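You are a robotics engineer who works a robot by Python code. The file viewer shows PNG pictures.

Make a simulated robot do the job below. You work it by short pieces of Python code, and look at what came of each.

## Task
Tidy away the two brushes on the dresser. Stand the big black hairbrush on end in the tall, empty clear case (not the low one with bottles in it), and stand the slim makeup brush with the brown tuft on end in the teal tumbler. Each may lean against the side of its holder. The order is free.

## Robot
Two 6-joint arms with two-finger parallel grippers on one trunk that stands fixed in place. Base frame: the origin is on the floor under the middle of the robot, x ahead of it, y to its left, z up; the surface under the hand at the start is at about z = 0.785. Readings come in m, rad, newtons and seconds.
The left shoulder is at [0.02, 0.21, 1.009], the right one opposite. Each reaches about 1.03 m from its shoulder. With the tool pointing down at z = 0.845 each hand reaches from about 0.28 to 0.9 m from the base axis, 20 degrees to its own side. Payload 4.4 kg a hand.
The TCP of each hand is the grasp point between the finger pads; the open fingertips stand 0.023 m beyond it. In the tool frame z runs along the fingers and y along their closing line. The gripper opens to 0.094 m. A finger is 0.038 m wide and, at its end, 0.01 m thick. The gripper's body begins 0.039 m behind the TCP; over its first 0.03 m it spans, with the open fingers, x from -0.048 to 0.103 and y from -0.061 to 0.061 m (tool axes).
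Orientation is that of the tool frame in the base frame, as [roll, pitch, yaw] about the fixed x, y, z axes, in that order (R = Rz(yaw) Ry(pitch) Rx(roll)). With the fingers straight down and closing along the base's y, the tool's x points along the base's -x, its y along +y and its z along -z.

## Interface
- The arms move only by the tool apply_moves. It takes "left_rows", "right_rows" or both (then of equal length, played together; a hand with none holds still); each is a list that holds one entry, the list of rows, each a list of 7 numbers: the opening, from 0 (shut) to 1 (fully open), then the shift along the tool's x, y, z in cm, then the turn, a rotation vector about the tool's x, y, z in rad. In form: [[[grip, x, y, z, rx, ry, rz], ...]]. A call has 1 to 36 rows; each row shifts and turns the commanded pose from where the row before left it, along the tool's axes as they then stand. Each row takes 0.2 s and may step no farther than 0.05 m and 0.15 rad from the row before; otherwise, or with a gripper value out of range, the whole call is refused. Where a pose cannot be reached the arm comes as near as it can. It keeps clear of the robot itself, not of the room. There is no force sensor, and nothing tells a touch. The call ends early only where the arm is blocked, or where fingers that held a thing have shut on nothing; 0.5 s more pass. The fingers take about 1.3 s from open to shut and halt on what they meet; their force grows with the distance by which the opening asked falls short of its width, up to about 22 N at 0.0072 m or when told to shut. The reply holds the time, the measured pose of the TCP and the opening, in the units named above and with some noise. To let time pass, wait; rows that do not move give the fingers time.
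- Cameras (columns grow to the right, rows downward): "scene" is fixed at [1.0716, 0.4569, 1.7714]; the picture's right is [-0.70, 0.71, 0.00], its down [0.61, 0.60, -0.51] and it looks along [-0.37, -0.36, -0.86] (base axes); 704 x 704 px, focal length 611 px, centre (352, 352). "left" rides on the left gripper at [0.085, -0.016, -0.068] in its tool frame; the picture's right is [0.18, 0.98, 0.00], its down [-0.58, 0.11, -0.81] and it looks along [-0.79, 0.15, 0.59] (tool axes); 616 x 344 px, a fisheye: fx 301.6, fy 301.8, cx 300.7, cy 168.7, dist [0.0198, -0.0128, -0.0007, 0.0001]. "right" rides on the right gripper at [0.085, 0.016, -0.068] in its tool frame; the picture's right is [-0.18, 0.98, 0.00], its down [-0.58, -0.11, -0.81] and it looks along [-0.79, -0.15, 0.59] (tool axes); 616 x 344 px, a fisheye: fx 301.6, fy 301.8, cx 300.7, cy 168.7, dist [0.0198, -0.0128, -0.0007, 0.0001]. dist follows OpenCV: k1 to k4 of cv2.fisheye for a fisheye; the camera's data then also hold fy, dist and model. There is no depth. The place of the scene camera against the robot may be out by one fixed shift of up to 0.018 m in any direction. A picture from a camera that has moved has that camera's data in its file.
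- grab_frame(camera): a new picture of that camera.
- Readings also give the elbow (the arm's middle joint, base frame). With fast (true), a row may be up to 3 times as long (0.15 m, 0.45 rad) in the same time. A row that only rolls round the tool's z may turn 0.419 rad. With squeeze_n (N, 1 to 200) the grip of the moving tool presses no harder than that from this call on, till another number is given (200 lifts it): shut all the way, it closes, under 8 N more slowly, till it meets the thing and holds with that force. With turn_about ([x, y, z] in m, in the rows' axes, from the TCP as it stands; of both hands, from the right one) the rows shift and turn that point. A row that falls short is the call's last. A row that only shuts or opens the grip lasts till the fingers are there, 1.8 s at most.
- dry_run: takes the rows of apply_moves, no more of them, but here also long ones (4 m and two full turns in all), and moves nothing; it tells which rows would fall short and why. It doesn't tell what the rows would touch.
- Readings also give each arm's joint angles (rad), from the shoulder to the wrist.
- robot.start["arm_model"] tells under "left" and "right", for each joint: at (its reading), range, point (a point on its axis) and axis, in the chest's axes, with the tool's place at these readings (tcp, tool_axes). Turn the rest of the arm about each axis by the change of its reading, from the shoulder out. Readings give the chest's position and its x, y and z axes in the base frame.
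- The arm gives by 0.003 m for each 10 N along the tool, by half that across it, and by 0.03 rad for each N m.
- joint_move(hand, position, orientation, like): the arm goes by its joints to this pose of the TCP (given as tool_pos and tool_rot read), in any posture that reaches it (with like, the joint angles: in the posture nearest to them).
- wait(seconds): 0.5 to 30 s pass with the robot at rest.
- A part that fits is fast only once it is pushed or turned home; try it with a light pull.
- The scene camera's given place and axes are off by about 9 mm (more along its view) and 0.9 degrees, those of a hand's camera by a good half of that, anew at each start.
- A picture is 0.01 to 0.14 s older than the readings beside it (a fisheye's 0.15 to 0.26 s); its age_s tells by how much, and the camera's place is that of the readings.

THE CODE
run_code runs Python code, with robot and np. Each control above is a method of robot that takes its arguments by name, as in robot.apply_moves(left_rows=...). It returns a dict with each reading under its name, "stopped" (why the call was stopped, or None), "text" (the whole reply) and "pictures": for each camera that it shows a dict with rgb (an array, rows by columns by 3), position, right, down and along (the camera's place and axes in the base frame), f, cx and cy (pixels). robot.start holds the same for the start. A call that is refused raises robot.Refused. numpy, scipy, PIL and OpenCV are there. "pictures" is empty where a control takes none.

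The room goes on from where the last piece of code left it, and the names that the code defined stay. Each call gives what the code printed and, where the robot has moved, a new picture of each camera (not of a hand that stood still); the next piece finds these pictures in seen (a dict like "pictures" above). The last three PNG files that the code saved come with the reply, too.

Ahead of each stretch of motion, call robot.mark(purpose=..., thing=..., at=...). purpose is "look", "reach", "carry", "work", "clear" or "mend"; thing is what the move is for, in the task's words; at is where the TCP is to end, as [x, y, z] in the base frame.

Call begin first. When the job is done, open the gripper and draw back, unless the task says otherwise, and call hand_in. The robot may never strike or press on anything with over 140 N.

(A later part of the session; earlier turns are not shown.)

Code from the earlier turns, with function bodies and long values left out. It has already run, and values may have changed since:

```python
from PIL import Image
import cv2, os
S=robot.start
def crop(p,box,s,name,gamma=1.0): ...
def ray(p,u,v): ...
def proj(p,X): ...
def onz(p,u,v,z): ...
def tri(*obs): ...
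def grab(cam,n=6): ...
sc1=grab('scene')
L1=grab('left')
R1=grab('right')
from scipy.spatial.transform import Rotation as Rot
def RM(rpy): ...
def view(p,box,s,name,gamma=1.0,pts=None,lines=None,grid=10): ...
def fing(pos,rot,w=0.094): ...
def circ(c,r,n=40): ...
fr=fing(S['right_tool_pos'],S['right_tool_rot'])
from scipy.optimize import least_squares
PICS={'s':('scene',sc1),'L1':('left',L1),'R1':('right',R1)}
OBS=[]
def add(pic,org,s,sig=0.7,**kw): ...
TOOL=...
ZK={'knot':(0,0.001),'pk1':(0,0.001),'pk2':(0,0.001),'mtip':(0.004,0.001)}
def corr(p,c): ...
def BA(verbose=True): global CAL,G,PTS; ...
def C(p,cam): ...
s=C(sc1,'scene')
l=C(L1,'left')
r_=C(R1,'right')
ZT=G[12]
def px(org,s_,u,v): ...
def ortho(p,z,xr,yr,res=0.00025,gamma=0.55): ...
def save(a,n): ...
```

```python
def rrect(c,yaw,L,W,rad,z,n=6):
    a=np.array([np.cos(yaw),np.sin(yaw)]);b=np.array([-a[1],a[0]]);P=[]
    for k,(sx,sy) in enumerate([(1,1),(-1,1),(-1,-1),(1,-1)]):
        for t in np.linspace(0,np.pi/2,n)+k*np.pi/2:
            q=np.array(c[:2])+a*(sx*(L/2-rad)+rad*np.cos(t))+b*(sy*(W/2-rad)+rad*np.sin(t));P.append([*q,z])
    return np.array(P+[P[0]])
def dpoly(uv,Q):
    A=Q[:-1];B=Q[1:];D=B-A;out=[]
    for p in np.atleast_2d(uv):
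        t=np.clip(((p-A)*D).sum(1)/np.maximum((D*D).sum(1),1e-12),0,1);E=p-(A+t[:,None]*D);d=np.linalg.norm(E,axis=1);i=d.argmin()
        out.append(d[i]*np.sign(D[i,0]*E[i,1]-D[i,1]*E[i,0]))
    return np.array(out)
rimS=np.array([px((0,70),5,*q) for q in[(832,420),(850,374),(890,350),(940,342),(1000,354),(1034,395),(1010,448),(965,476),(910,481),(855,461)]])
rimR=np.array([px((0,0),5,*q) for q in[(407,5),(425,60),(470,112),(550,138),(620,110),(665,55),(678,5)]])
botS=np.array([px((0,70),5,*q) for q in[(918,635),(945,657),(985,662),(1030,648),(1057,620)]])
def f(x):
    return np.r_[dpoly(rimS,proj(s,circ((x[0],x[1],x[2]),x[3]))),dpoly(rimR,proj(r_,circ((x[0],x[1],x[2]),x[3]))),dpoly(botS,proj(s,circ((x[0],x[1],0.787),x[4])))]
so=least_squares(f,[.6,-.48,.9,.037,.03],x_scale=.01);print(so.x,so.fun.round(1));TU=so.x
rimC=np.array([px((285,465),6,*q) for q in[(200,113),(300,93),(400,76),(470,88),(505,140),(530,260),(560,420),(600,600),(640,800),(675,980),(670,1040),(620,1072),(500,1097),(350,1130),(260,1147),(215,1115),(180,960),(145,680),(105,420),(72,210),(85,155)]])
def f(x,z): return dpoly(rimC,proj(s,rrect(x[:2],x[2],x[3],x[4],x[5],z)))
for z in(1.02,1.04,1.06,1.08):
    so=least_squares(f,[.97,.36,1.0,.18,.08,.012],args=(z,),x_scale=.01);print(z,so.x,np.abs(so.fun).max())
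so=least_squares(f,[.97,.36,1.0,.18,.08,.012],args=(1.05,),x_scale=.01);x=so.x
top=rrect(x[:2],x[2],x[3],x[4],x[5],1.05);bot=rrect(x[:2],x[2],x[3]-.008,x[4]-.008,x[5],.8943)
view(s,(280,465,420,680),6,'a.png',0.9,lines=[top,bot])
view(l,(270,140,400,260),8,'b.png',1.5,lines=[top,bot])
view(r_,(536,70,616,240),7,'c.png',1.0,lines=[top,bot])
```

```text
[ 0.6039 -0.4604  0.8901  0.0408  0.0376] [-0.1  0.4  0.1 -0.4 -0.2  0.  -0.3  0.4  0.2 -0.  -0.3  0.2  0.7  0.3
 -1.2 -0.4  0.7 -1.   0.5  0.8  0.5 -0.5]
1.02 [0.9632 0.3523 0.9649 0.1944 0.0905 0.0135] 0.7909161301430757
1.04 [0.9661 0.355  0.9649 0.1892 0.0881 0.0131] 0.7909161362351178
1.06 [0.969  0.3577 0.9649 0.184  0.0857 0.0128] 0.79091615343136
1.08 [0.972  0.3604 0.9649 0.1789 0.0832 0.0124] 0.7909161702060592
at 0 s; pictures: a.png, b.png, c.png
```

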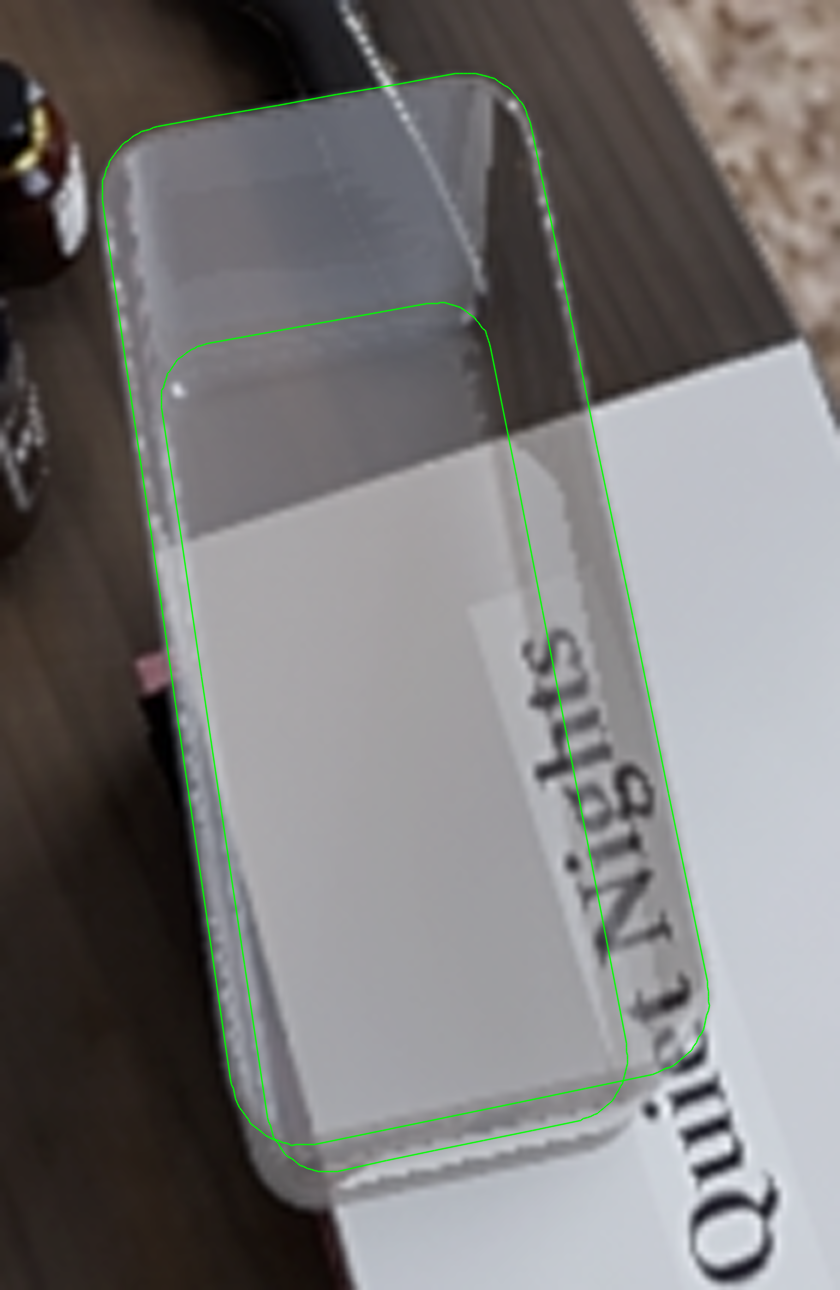

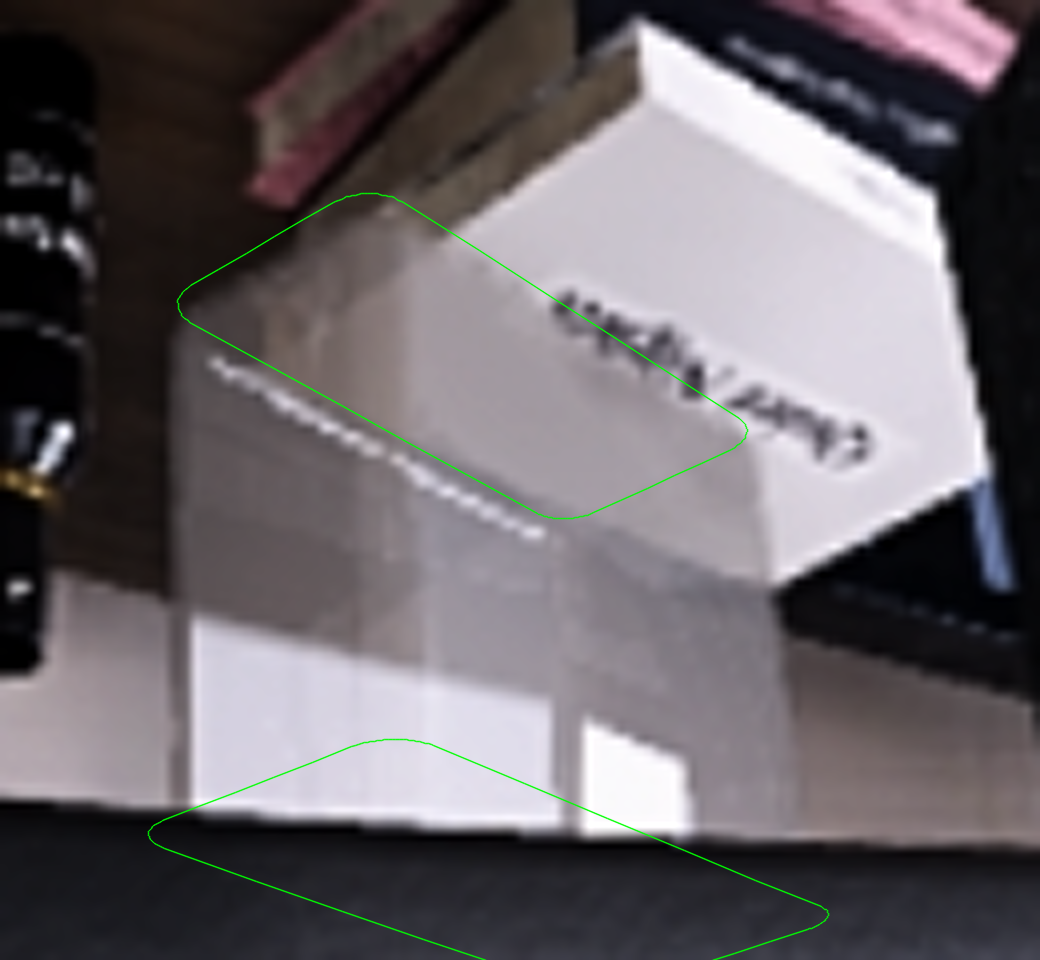

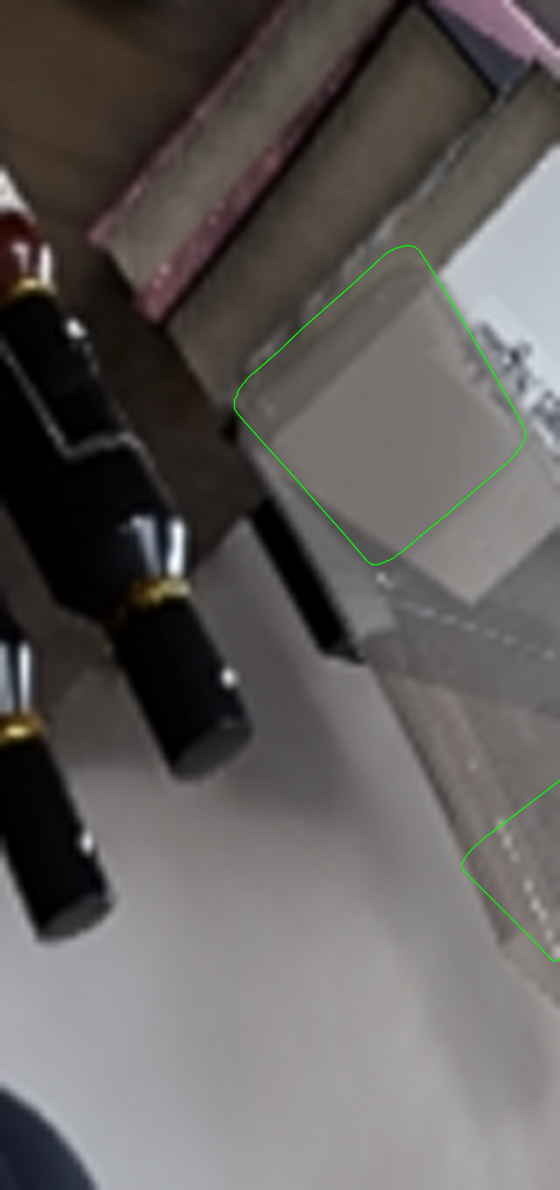

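```python
zc=1.085
so=least_squares(f,[.97,.36,1.0,.18,.08,.012],args=(zc,),x_scale=.01);x=so.x;CASE=x.copy();print(x)
top=rrect(x[:2],x[2],x[3],x[4],x[5],zc);bot=rrect(x[:2],x[2],x[3],x[4],x[5],.8943)
view(s,(280,465,420,680),5,'a.png',0.9,lines=[top,bot])
view(l,(270,140,400,260),7,'b.png',1.5,lines=[top,bot])
view(r_,(536,70,616,240),7,'c.png',1.0,lines=[top,bot])
AM=S['arm_model'];CH=np.array([0,0,1.0085])
def FK(h,q,allp=False):
    m=AM[h];R=np.eye(3);t=np.zeros(3);pts=[]
    for i in range(7):
        p=np.array(m['point'][i]);pts.append(R@p+t+CH)
        a=np.array(m['axis'][i])
        if np.linalg.norm(a)<.5: continue
        Ri=Rot.from_rotvec(a/np.linalg.norm(a)*(q[i]-m['at'][i])).as_matrix()
        t=t+R@(p-Ri@p);R=R@Ri
    P=R@np.array(m['tcp'])+t+CH;Rt=R@np.array(m['tool_axes']).T
    return (P,Rt,pts) if allp else (P,Rt)
ID=[0,1,3,4,5,6]
def IK(h,P,R,q0):
    rg=np.array(AM[h]['range'])[ID]
    def e(v):
        q=np.zeros(7);q[ID]=v;p,r=FK(h,q);return np.r_[p-P,0.3*Rot.from_matrix(r@R.T).as_rotvec()]
    so=least_squares(e,np.clip(np.array(q0)[ID],rg[:,0]+1e-3,rg[:,1]-1e-3),bounds=(rg[:,0],rg[:,1]),max_nfev=60)
    q=np.zeros(7);q[ID]=so.x;return q,np.linalg.norm(so.fun)
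print(FK('left',S['left_joint angles']),FK('right',S['right_joint angles']))
# obstacles at left
for z in (0.7,0.9,1.1,1.3): print(z,onz(s,520,418,z),onz(s,704,425,z),onz(s,620,690,z))
print(onz(l,442,30,0.03), onz(s,550,700,0.03), ray(l,566,285))
```

```text
[0.9727 0.361  0.9649 0.1776 0.0826 0.0123]
(array([0.4928, 0.1962, 1.2066]), array([[-1.    ,  0.001 ,  0.0001],
       [ 0.001 ,  1.    ,  0.0004],
       [-0.0001,  0.0004, -1.    ]])) (array([ 0.6403, -0.2234,  1.1542]), array([[-1.    , -0.0008,  0.0007],
       [-0.0008,  1.    ,  0.0001],
       [-0.0007,  0.0001, -1.    ]]))
0.7 [0.4951 0.3623 0.7   ] [0.2564 0.6209 0.7   ] [0.7544 0.7475 0.7   ]
0.9 [0.603  0.3793 0.9   ] [0.409  0.5895 0.9   ] [0.8139 0.6925 0.9   ]
1.1 [0.711  0.3963 1.1   ] [0.5617 0.5582 1.1   ] [0.8733 0.6374 1.1   ]
1.3 [0.819  0.4133 1.3   ] [0.7143 0.5268 1.3   ] [0.9328 0.5823 1.3   ]
[0.87   0.9525 0.03  ] [0.6973 0.8191 0.03  ] (array([0.4081, 0.1816, 1.2708]), array([ 0.5102,  0.8569, -0.0733]))
at 0 s; pictures: a.png, b.png, c.png
```

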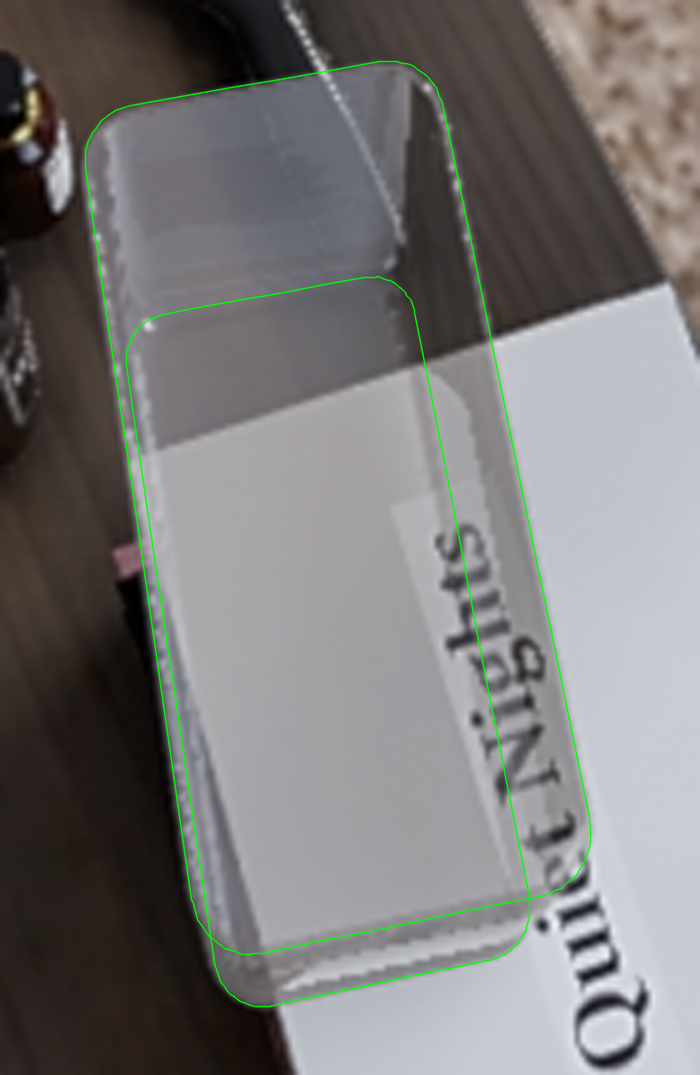

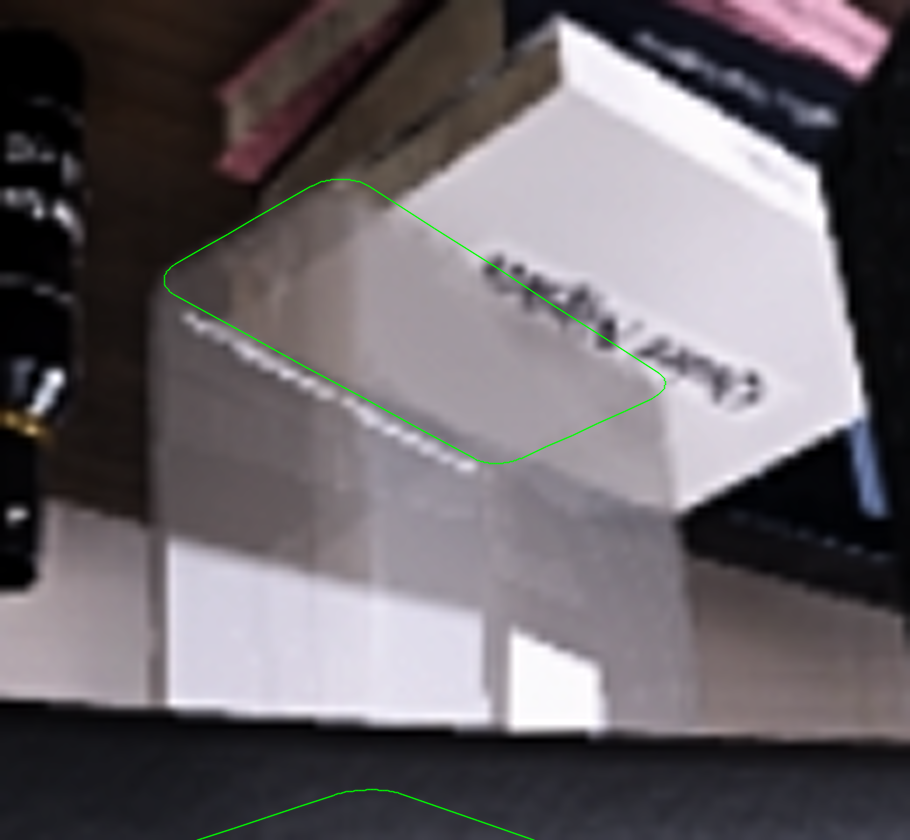

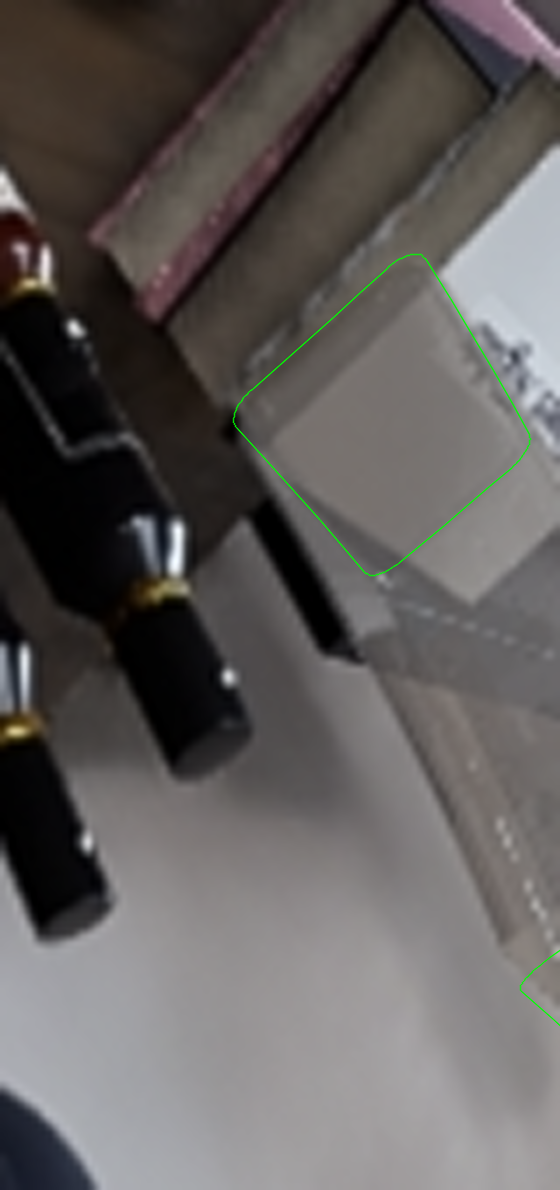

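```python
view(s,(464,380,704,704),4,'a.png',0.45)
ln=[onz(s,520,418,z) for z in np.arange(0,1.7,0.1)]
ln2=[onz(s,704,425,z) for z in np.arange(0,1.7,0.1)]
view(l,(0,0,616,344),2.5,'b.png',0.6,pts=ln+ln2)
view(r_,(0,0,616,344),2.5,'c.png',0.6,pts=ln)
```

```text
at 0 s; pictures: a.png, b.png, c.png
```

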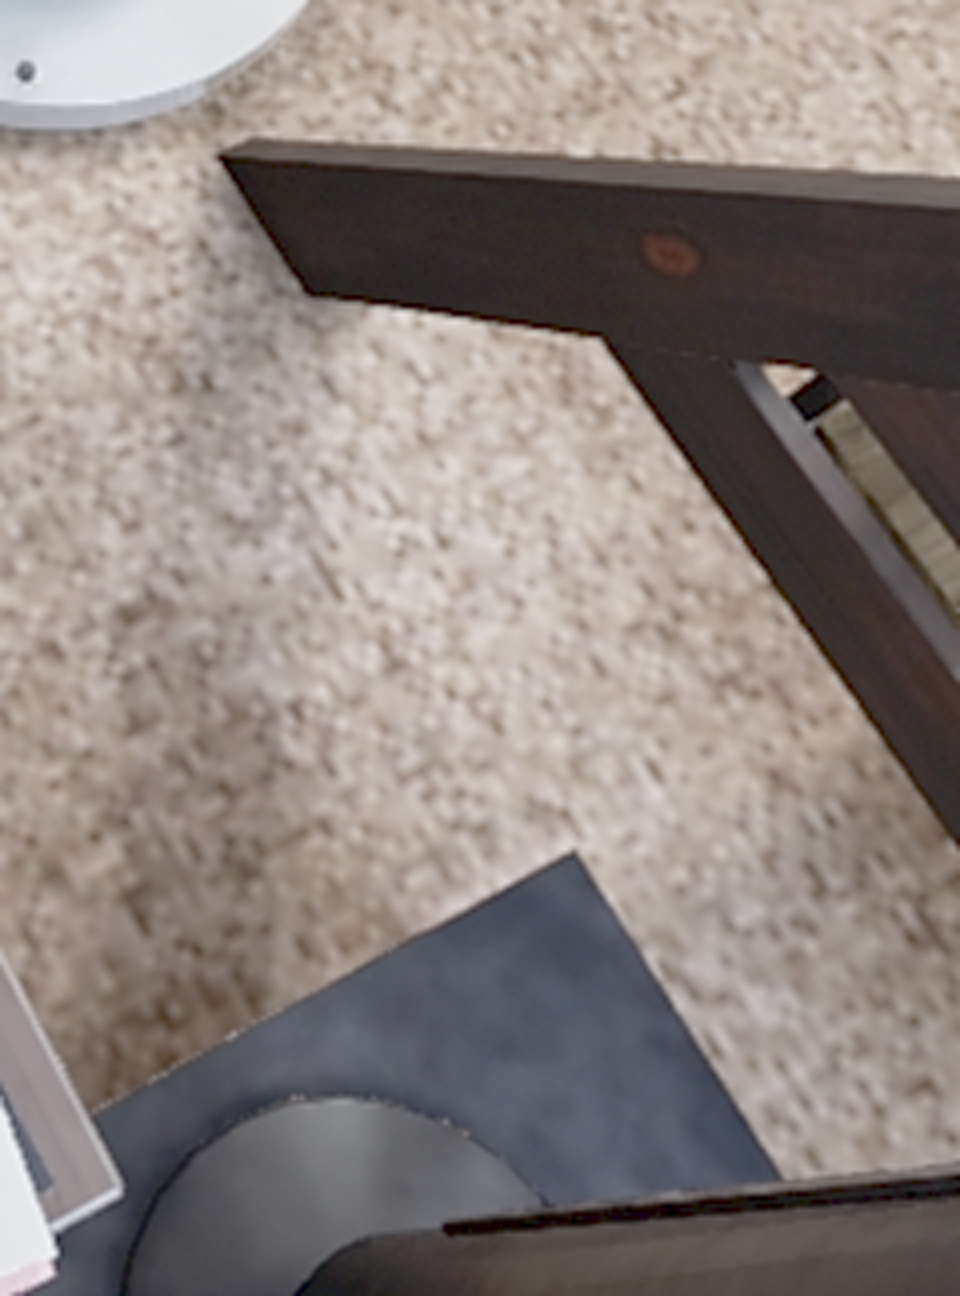

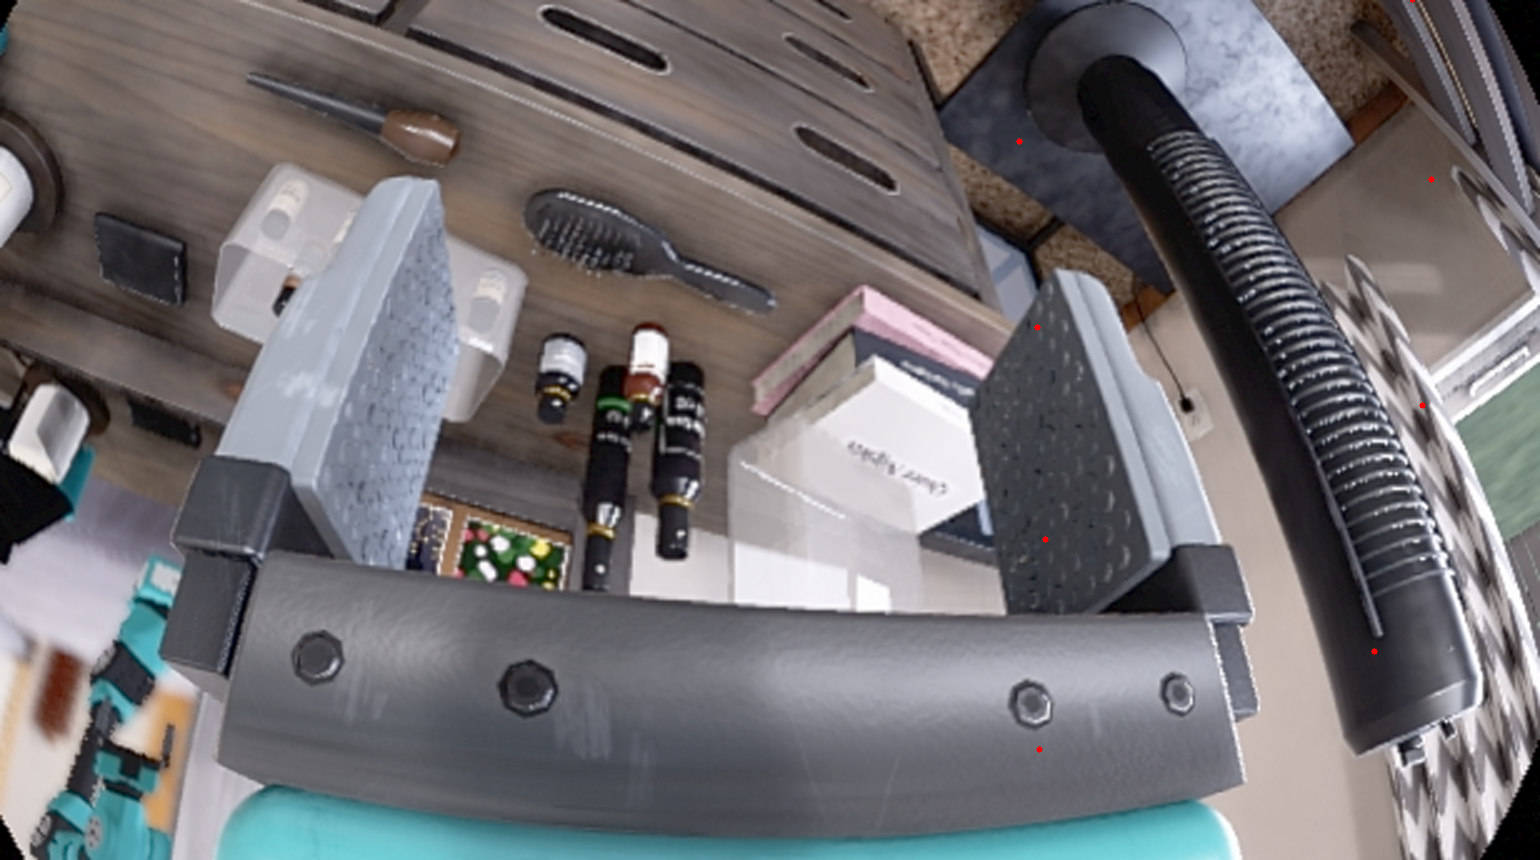

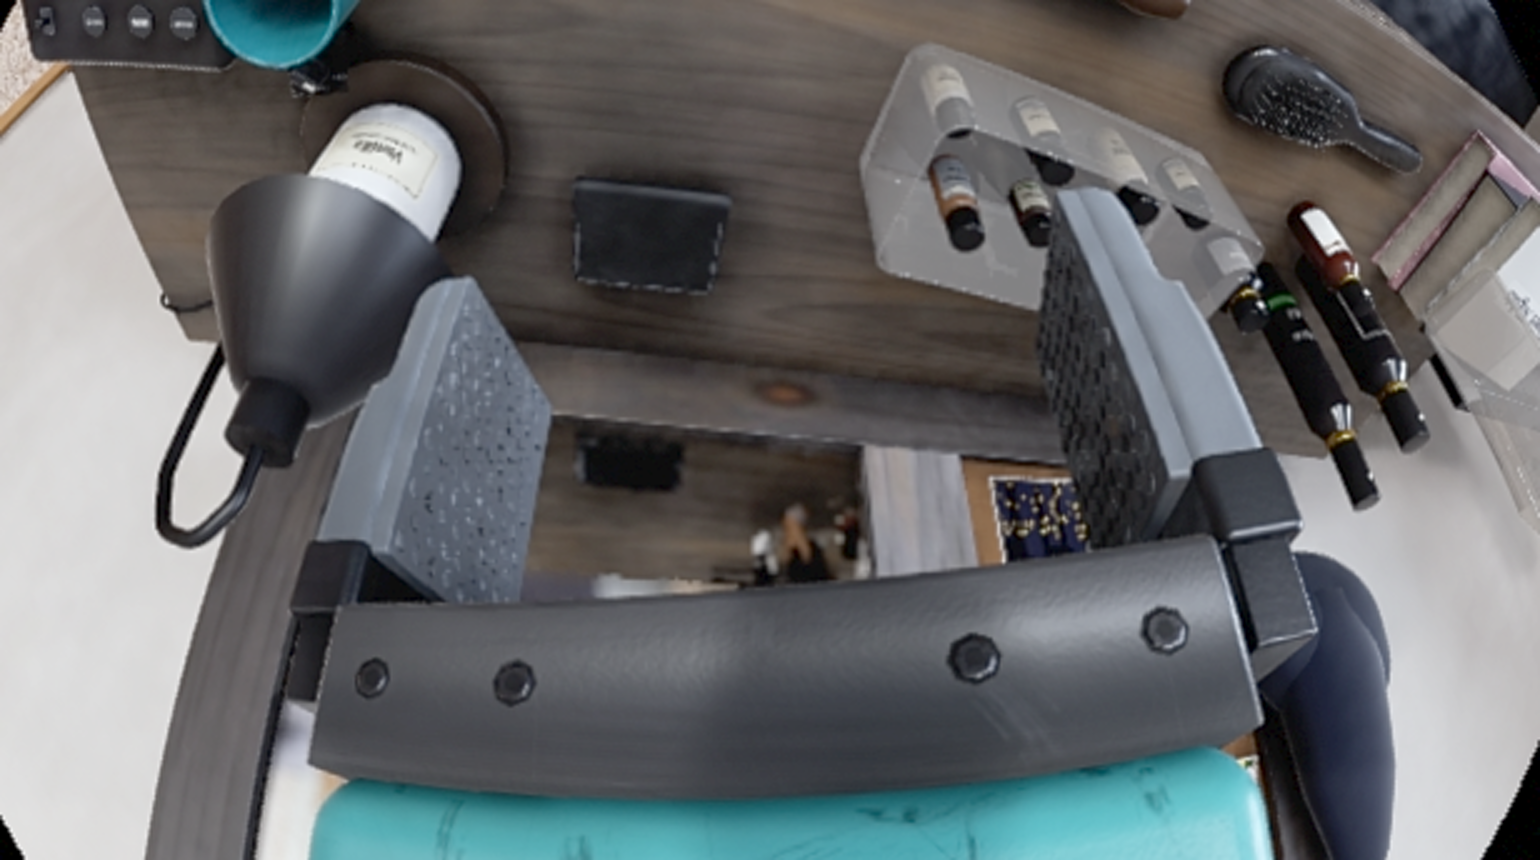

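```python
rimL=np.array([px((150,280),5,*q) for q in[(110,97),(220,65),(340,34),(385,50),(420,165),(480,380),(545,600),(520,640),(400,678),(260,718),(210,700),(150,450),(78,135)]])
rimLR=np.array([px((316,0),5,*q) for q in[(230,552),(350,582),(470,612),(175,520),(400,268),(500,300),(900,465),(945,500)]])
botL=np.array([px((150,280),5,*q) for q in[(300,845),(420,812),(560,768),(582,735)]])
botLR=np.array([px((316,0),5,*q) for q in[(280,86),(450,145),(650,230),(800,297),(200,185),(142,320)]])
def f2(x):
    t=rrect(x[:2],x[2],x[3],x[4],.012,x[5]);b=rrect(x[:2],x[2],x[3]-x[6],x[4]-x[6],.012,.789)
    return np.r_[dpoly(rimL,proj(s,t)),dpoly(rimLR,proj(r_,t)),dpoly(botL,proj(s,b)),dpoly(botLR,proj(r_,b))]
so=least_squares(f2,[.86,-.06,1.1,.22,.09,.88,0.],x_scale=.01);print(so.x,so.fun.round(1));LOW=so.x
print(rrect(LOW[:2],LOW[2],LOW[3],LOW[4],.012,LOW[5],n=2))
# black box on the -x side of the gripper, seen on both hands
def toolcam(p,tp):
    pos,R,w=TOOL[tp];q=dict(p);q['position']=R.T@(p['position']-pos)
    for k in('right','down','along'): q[k]=R.T@p[k]
    return q
a,b=toolcam(s,'R1'),toolcam(s,'L1')
for n,(p1,p2) in dict(boxlow=((298,517),(440,472)),boxtop=((250,330),(492,298)),barlow=((545,588),(672,605)),teal=((508,315),(788,282))).items():
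    print(n,tri((a,*px((170,40),9,*p1)),(b,*px((460,110),8,*p2))))
def unit(v): v=np.array(v,float);return v/np.linalg.norm(v)
def az(d): return np.array([np.cos(np.radians(d)),np.sin(np.radians(d)),0])
Z=np.array([0,0,1.])
def frame(x,z): x=unit(x);z=unit(z);return np.c_[x,np.cross(z,x),z]
def rot(ax,d): return Rot.from_rotvec(unit(ax)*np.radians(d)).as_matrix()
def Rup(azi,pitch):  # camera side up
    p=np.radians(pitch);return frame(az(azi)*np.sin(p)+Z*np.cos(p),az(azi)*np.cos(p)-Z*np.sin(p))
ql=S['left_joint angles']
qp,e=IK('left',np.array([.8035,.0985,.815]),Rup(251.6,100),[0,.8,0,1,0,1.2,1.5]);print('pick',qp,e)
for nm,P in dict(far=(0.995,0.405,1.105),mid=(0.975,0.355,1.105),right=(0.955,0.315,1.105)).items():
    for A in(-35,-20,-5):
        for pit in (22,):
            q,e=IK('left',np.array(P),Rup(A,pit),[0,1,0,.6,1,.6,1.8]);print(nm,A,pit,q.round(2),round(e,4))
for P in[(0.92,0.345,1.29),(0.945,0.38,1.29)]:
    for A in(-35,-20,-5):
        q,e=IK('left',np.array(P),Rup(A,10),[0,1,0,.6,1,.6,1.8]);print(P,A,q.round(2),round(e,4))
```

```text
[ 0.8637 -0.0599  1.1064  0.2475  0.1089  0.8867 -0.0033] [ 0.2  0.9  1.  -0.5 -0.5 -1.  -0.8 -0.6 -0.1 -0.3 -0.   0.6  0.6  0.
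 -0.5 -1.  -0.1 -0.2  1.4  0.8  0.5  0.4  0.7  0.4 -1.2 -0.7  1.3  1.
  0.1 -0.3 -0.9]
[[ 0.8812  0.0697  0.8867]
 [ 0.8651  0.0644  0.8867]
 [ 0.765  -0.1355  0.8867]
 [ 0.7703 -0.1516  0.8867]
 [ 0.8463 -0.1896  0.8867]
 [ 0.8624 -0.1842  0.8867]
 [ 0.9625  0.0156  0.8867]
 [ 0.9571  0.0317  0.8867]
 [ 0.8812  0.0697  0.8867]]
boxlow (array([-0.0459,  0.0141, -0.0475]), [0.0003, 0.0003])
boxtop (array([-0.0466,  0.0138, -0.0805]), [0.0002, 0.0002])
barlow (array([-0.0271,  0.0479, -0.0378]), [0.0042, 0.0042])
teal (array([-0.0205,  0.0442, -0.0861]), [0.0005, 0.0005])
pick [-0.2335  1.2176  0.      1.0944 -0.625   0.9983  1.8642] 6.807286636836977e-13
far -35 22 [0.17 1.21 0.   0.09 0.61 0.95 2.09] 0.0553
far -20 22 [0.13 1.21 0.   0.12 0.41 0.75 2.32] 0.0286
far -5 22 [0.08 1.22 0.   0.19 0.04 0.55 2.72] 0.0086
mid -35 22 [0.13 1.21 0.   0.09 0.58 0.96 2.12] 0.0252
mid -20 22 [0.08 1.17 0.   0.23 0.38 0.71 2.34] 0.0
mid -5 22 [ 0.03  1.02  0.    0.68 -0.1   0.26  2.87] 0.0
right -35 22 [0.09 1.17 0.   0.19 0.58 0.93 2.12] 0.0
right -20 22 [0.04 0.99 0.   0.64 0.47 0.47 2.24] 0.0
right -5 22 [-0.01  0.94  0.    0.91 -0.22  0.13  3.  ] 0.0101
(0.92, 0.345, 1.29) -35 [0.08 1.03 0.   0.08 0.67 1.   2.2 ] 0.0094
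(0.92, 0.345, 1.29) -20 [0.02 0.84 0.   0.53 0.54 0.56 2.24] 0.0
(0.92, 0.345, 1.29) -5 [-0.05  0.76  0.    0.87 -0.19  0.14  2.98] 0.0
(0.945, 0.38, 1.29) -35 [0.11 1.04 0.   0.07 0.7  0.98 2.17] 0.0383
(0.945, 0.38, 1.29) -20 [0.06 1.03 0.   0.11 0.45 0.76 2.37] 0.011
(0.945, 0.38, 1.29) -5 [-0.    0.9   0.    0.5   0.05  0.36  2.74] 0.0
at 0 s; pictures: none, as the robot has not moved
```

```python
from scipy.interpolate import BSpline
CMD={h:(np.array(S[h+'_tool_pos']),RM(S[h+'_tool_rot'])) for h in('left','right')}
GR={'left':1.0,'right':1.0};LAST=S
def slerp(R0,R1,t): return Rot.from_rotvec(Rot.from_matrix(R1@R0.T).as_rotvec()*t).as_matrix()@R0
def bez(ctrl,t):
    c=[(np.array(p,float),R) for p,R in ctrl]
    while len(c)>1: c=[(a[0]*(1-t)+b[0]*t,slerp(a[1],b[1],t)) for a,b in zip(c[:-1],c[1:])]
    return c[0]
def timed(dense,v=0.035,w=0.12,ramp=3,ramp2=None):
    ramp2=ramp if ramp2 is None else ramp2
    d=[0]+[max(np.linalg.norm(b[0]-a[0])/v,Rot.from_matrix(b[1]@a[1].T).magnitude()/w,1e-9) for a,b in zip(dense[:-1],dense[1:])]
    d=np.cumsum(d);n=2
    while True:
        sp=np.array([min(1,(i+1)/(ramp+1),(n-i)/(ramp2+1)) for i in range(n)])
        if sp.sum()>=d[-1]: break
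        n+=1
    out=[]
    for x in np.cumsum(sp)/sp.sum()*d[-1]:
        i=min(np.searchsorted(d,x,side='right')-1,len(d)-2);t=(x-d[i])/(d[i+1]-d[i]);out.append(bez([dense[i],dense[i+1]],t))
    return out
def path(h,ctrl,**k): return timed([bez([CMD[h]]+ctrl,t) for t in np.linspace(0,1,120)],**k)
def rows(h,poses,g=None):
    p,R=CMD[h];out=[];n=len(poses)
    gs=[GR[h]]*n if g is None else (np.linspace(GR[h],g,n+1)[1:] if np.isscalar(g) else g)
    for (p2,R2),gi in zip(poses,gs):
        out.append([float(gi),*map(float,R.T@(p2-p)*100),*map(float,Rot.from_matrix(R.T@R2).as_rotvec())]);p,R=p2,R2
    return out
def dry(h,poses,g=None):
    r=robot.dry_run(**{h+'_rows':[rows(h,poses,g)]});print(len(poses),'rows:',r['text'])
def go(h,poses,g=None,**k):
    global LAST
    rw=rows(h,poses,g);r=robot.apply_moves(**{h+'_rows':[rw]},**k);LAST=r
    CMD[h]=poses[-1];GR[h]=rw[-1][0]
    p=np.array(r[h+'_tool_pos']);R=RM(r[h+'_tool_rot'])
    print('t',r['t'],'stopped',r['stopped'],'pos',p,'err',p-CMD[h][0],'rot err',Rot.from_matrix(R@CMD[h][1].T).as_rotvec(),'grip',r[h+'_grip_width'],r[h+'_joint angles'])
    if r['stopped']: print(r['text'])
    return r
def joints(h,poses,q=None,step=1):
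    q=LAST[h+'_joint angles'] if q is None else q
    for i,(p,R) in enumerate(poses):
        q,e=IK(h,p,R,q)
        if i%step==0 or i==len(poses)-1: print(i,p.round(3),q.round(2),round(e,4))
    return q
def Rdn(azi,pitch):  # camera side down
    R=Rup(azi,pitch);return np.c_[-R[:,0],-R[:,1],R[:,2]]
ZT=0.787
mt=np.array([0.6741,-0.1515,ZT]);ma=70.6
Rg=Rdn(ma,120)
corner=mt+az(ma)*0.105+Z*0.003
Pg=corner-Rg@np.array([-0.018,0,0.0225]);print(Pg,Rg)
Ppre=Pg-Rg[:,2]*0.07
pa=path('right',[(Ppre-Rg[:,2]*0.10,Rg),(Ppre,Rg)])
q=joints('right',pa+[(Pg,Rg)],step=3);dry('right',pa)
for A in(20,35,50,70):
    print(A,IK('right',np.array([.6,-.46,.9]),Rdn(A,45),q),IK('right',np.array([.6,-.46,1.03]),Rdn(A,40),q))
```

```text
[ 0.7075 -0.0566  0.8185] [[-0.2877 -0.9432 -0.1661]
 [-0.8169  0.3322 -0.4716]
 [ 0.5    -0.     -0.866 ]]
0 [ 0.642 -0.217  1.149] [-0.27  0.51  0.    1.47 -0.36  1.29  0.37] 0.0
3 [ 0.661 -0.168  1.11 ] [-0.32  0.64  0.    1.41 -0.39  1.35  0.2 ] 0.0
6 [ 0.686 -0.105  1.054] [-0.38  0.82  0.    1.31 -0.45  1.42 -0.03] 0.0
9 [ 0.709 -0.047  0.988] [-0.42  1.02  0.    1.18 -0.54  1.49 -0.27] 0.0
12 [ 0.722 -0.016  0.904] [-0.43  1.19  0.    1.12 -0.64  1.47 -0.46] 0.0
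15 [ 0.708 -0.057  0.818] [-0.36  1.21  0.    1.29 -0.72  1.3  -0.4 ] 0.0
15 rows: every row is in reach
20 (array([ 0.4636,  0.5076,  0.    ,  2.1218, -1.0626, -0.3305,  0.1938]), np.float64(5.000323559102137e-15)) (array([ 0.3817,  0.3381,  0.    ,  1.7673,  0.8405,  0.4027, -1.561 ]), np.float64(4.888044026483024e-11))
35 (array([ 0.4753,  0.5634,  0.    ,  1.7029,  0.8703,  0.5326, -1.8915]), np.float64(4.611466296310244e-11)) (array([ 0.4154,  0.3783,  0.    ,  1.6763,  0.7765,  0.6592, -1.6803]), np.float64(8.344599076601069e-14))
50 (array([ 0.4794,  0.6019,  0.    ,  1.6164,  0.7197,  0.7431, -1.9386]), np.float64(2.3472442800298844e-10)) (array([ 0.4315,  0.4317,  0.    ,  1.5707,  0.6994,  0.9054, -1.782 ]), np.float64(3.01359292185497e-11))
70 (array([ 0.4698,  0.6665,  0.    ,  1.4856,  0.5572,  1.0173, -2.0434]), np.float64(2.5976544123700336e-11)) (array([ 0.429 ,  0.5167,  0.    ,  1.4161,  0.5921,  1.2166, -1.916 ]), np.float64(5.536089312488748e-13))
at 0 s; pictures: scene
```

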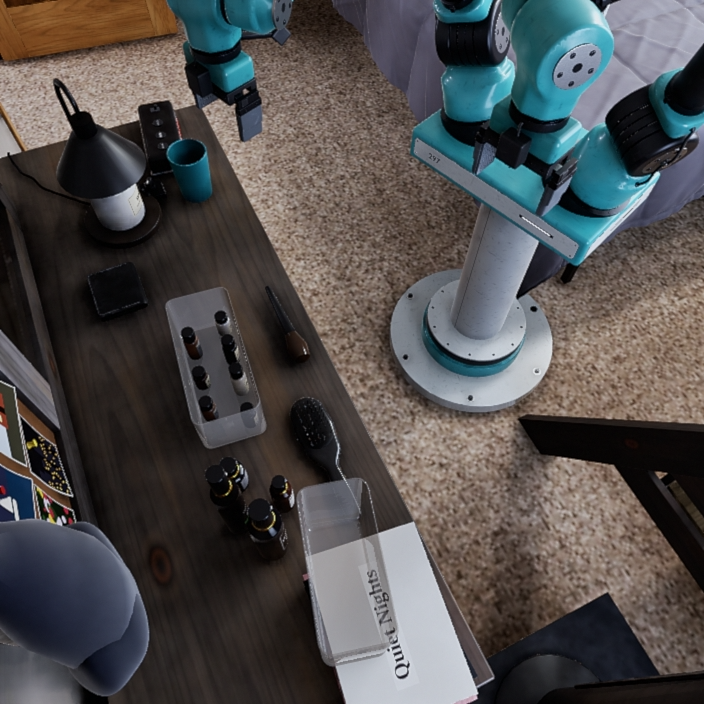

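```python
robot.mark(purpose='reach',thing='slim makeup brush with the brown tuft',at=Pg.tolist())
go('right',pa,0.5)
def snap(h,name):
    p=grab(h,5);PICS[name]=(h,p);TOOL[name]=(np.array(LAST[h+'_tool_pos']),RM(LAST[h+'_tool_rot']),LAST[h+'_grip_width']);return p
R2=snap('right','R2');sc2=grab('scene',4);L1b=grab('left',4)
axis=[PTS['mtip'],PTS['mjun'],PTS['mend']]
view(C(R2,'right'),(0,0,616,344),2.5,'a.png',0.6,pts=axis,lines=fing(Pg,Rg,0.02))
view(C(sc2,'scene'),(150,200,450,500),4,'b.png',0.6,lines=fing(*TOOL['R2']))
view(C(L1b,'left'),(0,0,308,260),4,'c.png',0.6,lines=fing(*TOOL['R2']))
```

```text
t 3.5 stopped None pos [ 0.72   -0.023   0.8813] err [0.0008 0.0005 0.0022] rot err [ 0.0028  0.0032 -0.0049] grip 0.0467 [-0.415, 1.199, 0.0, 1.148, -0.658, 1.435, -0.464]
at 4 s; pictures: scene, right, a.png, b.png, c.png
```

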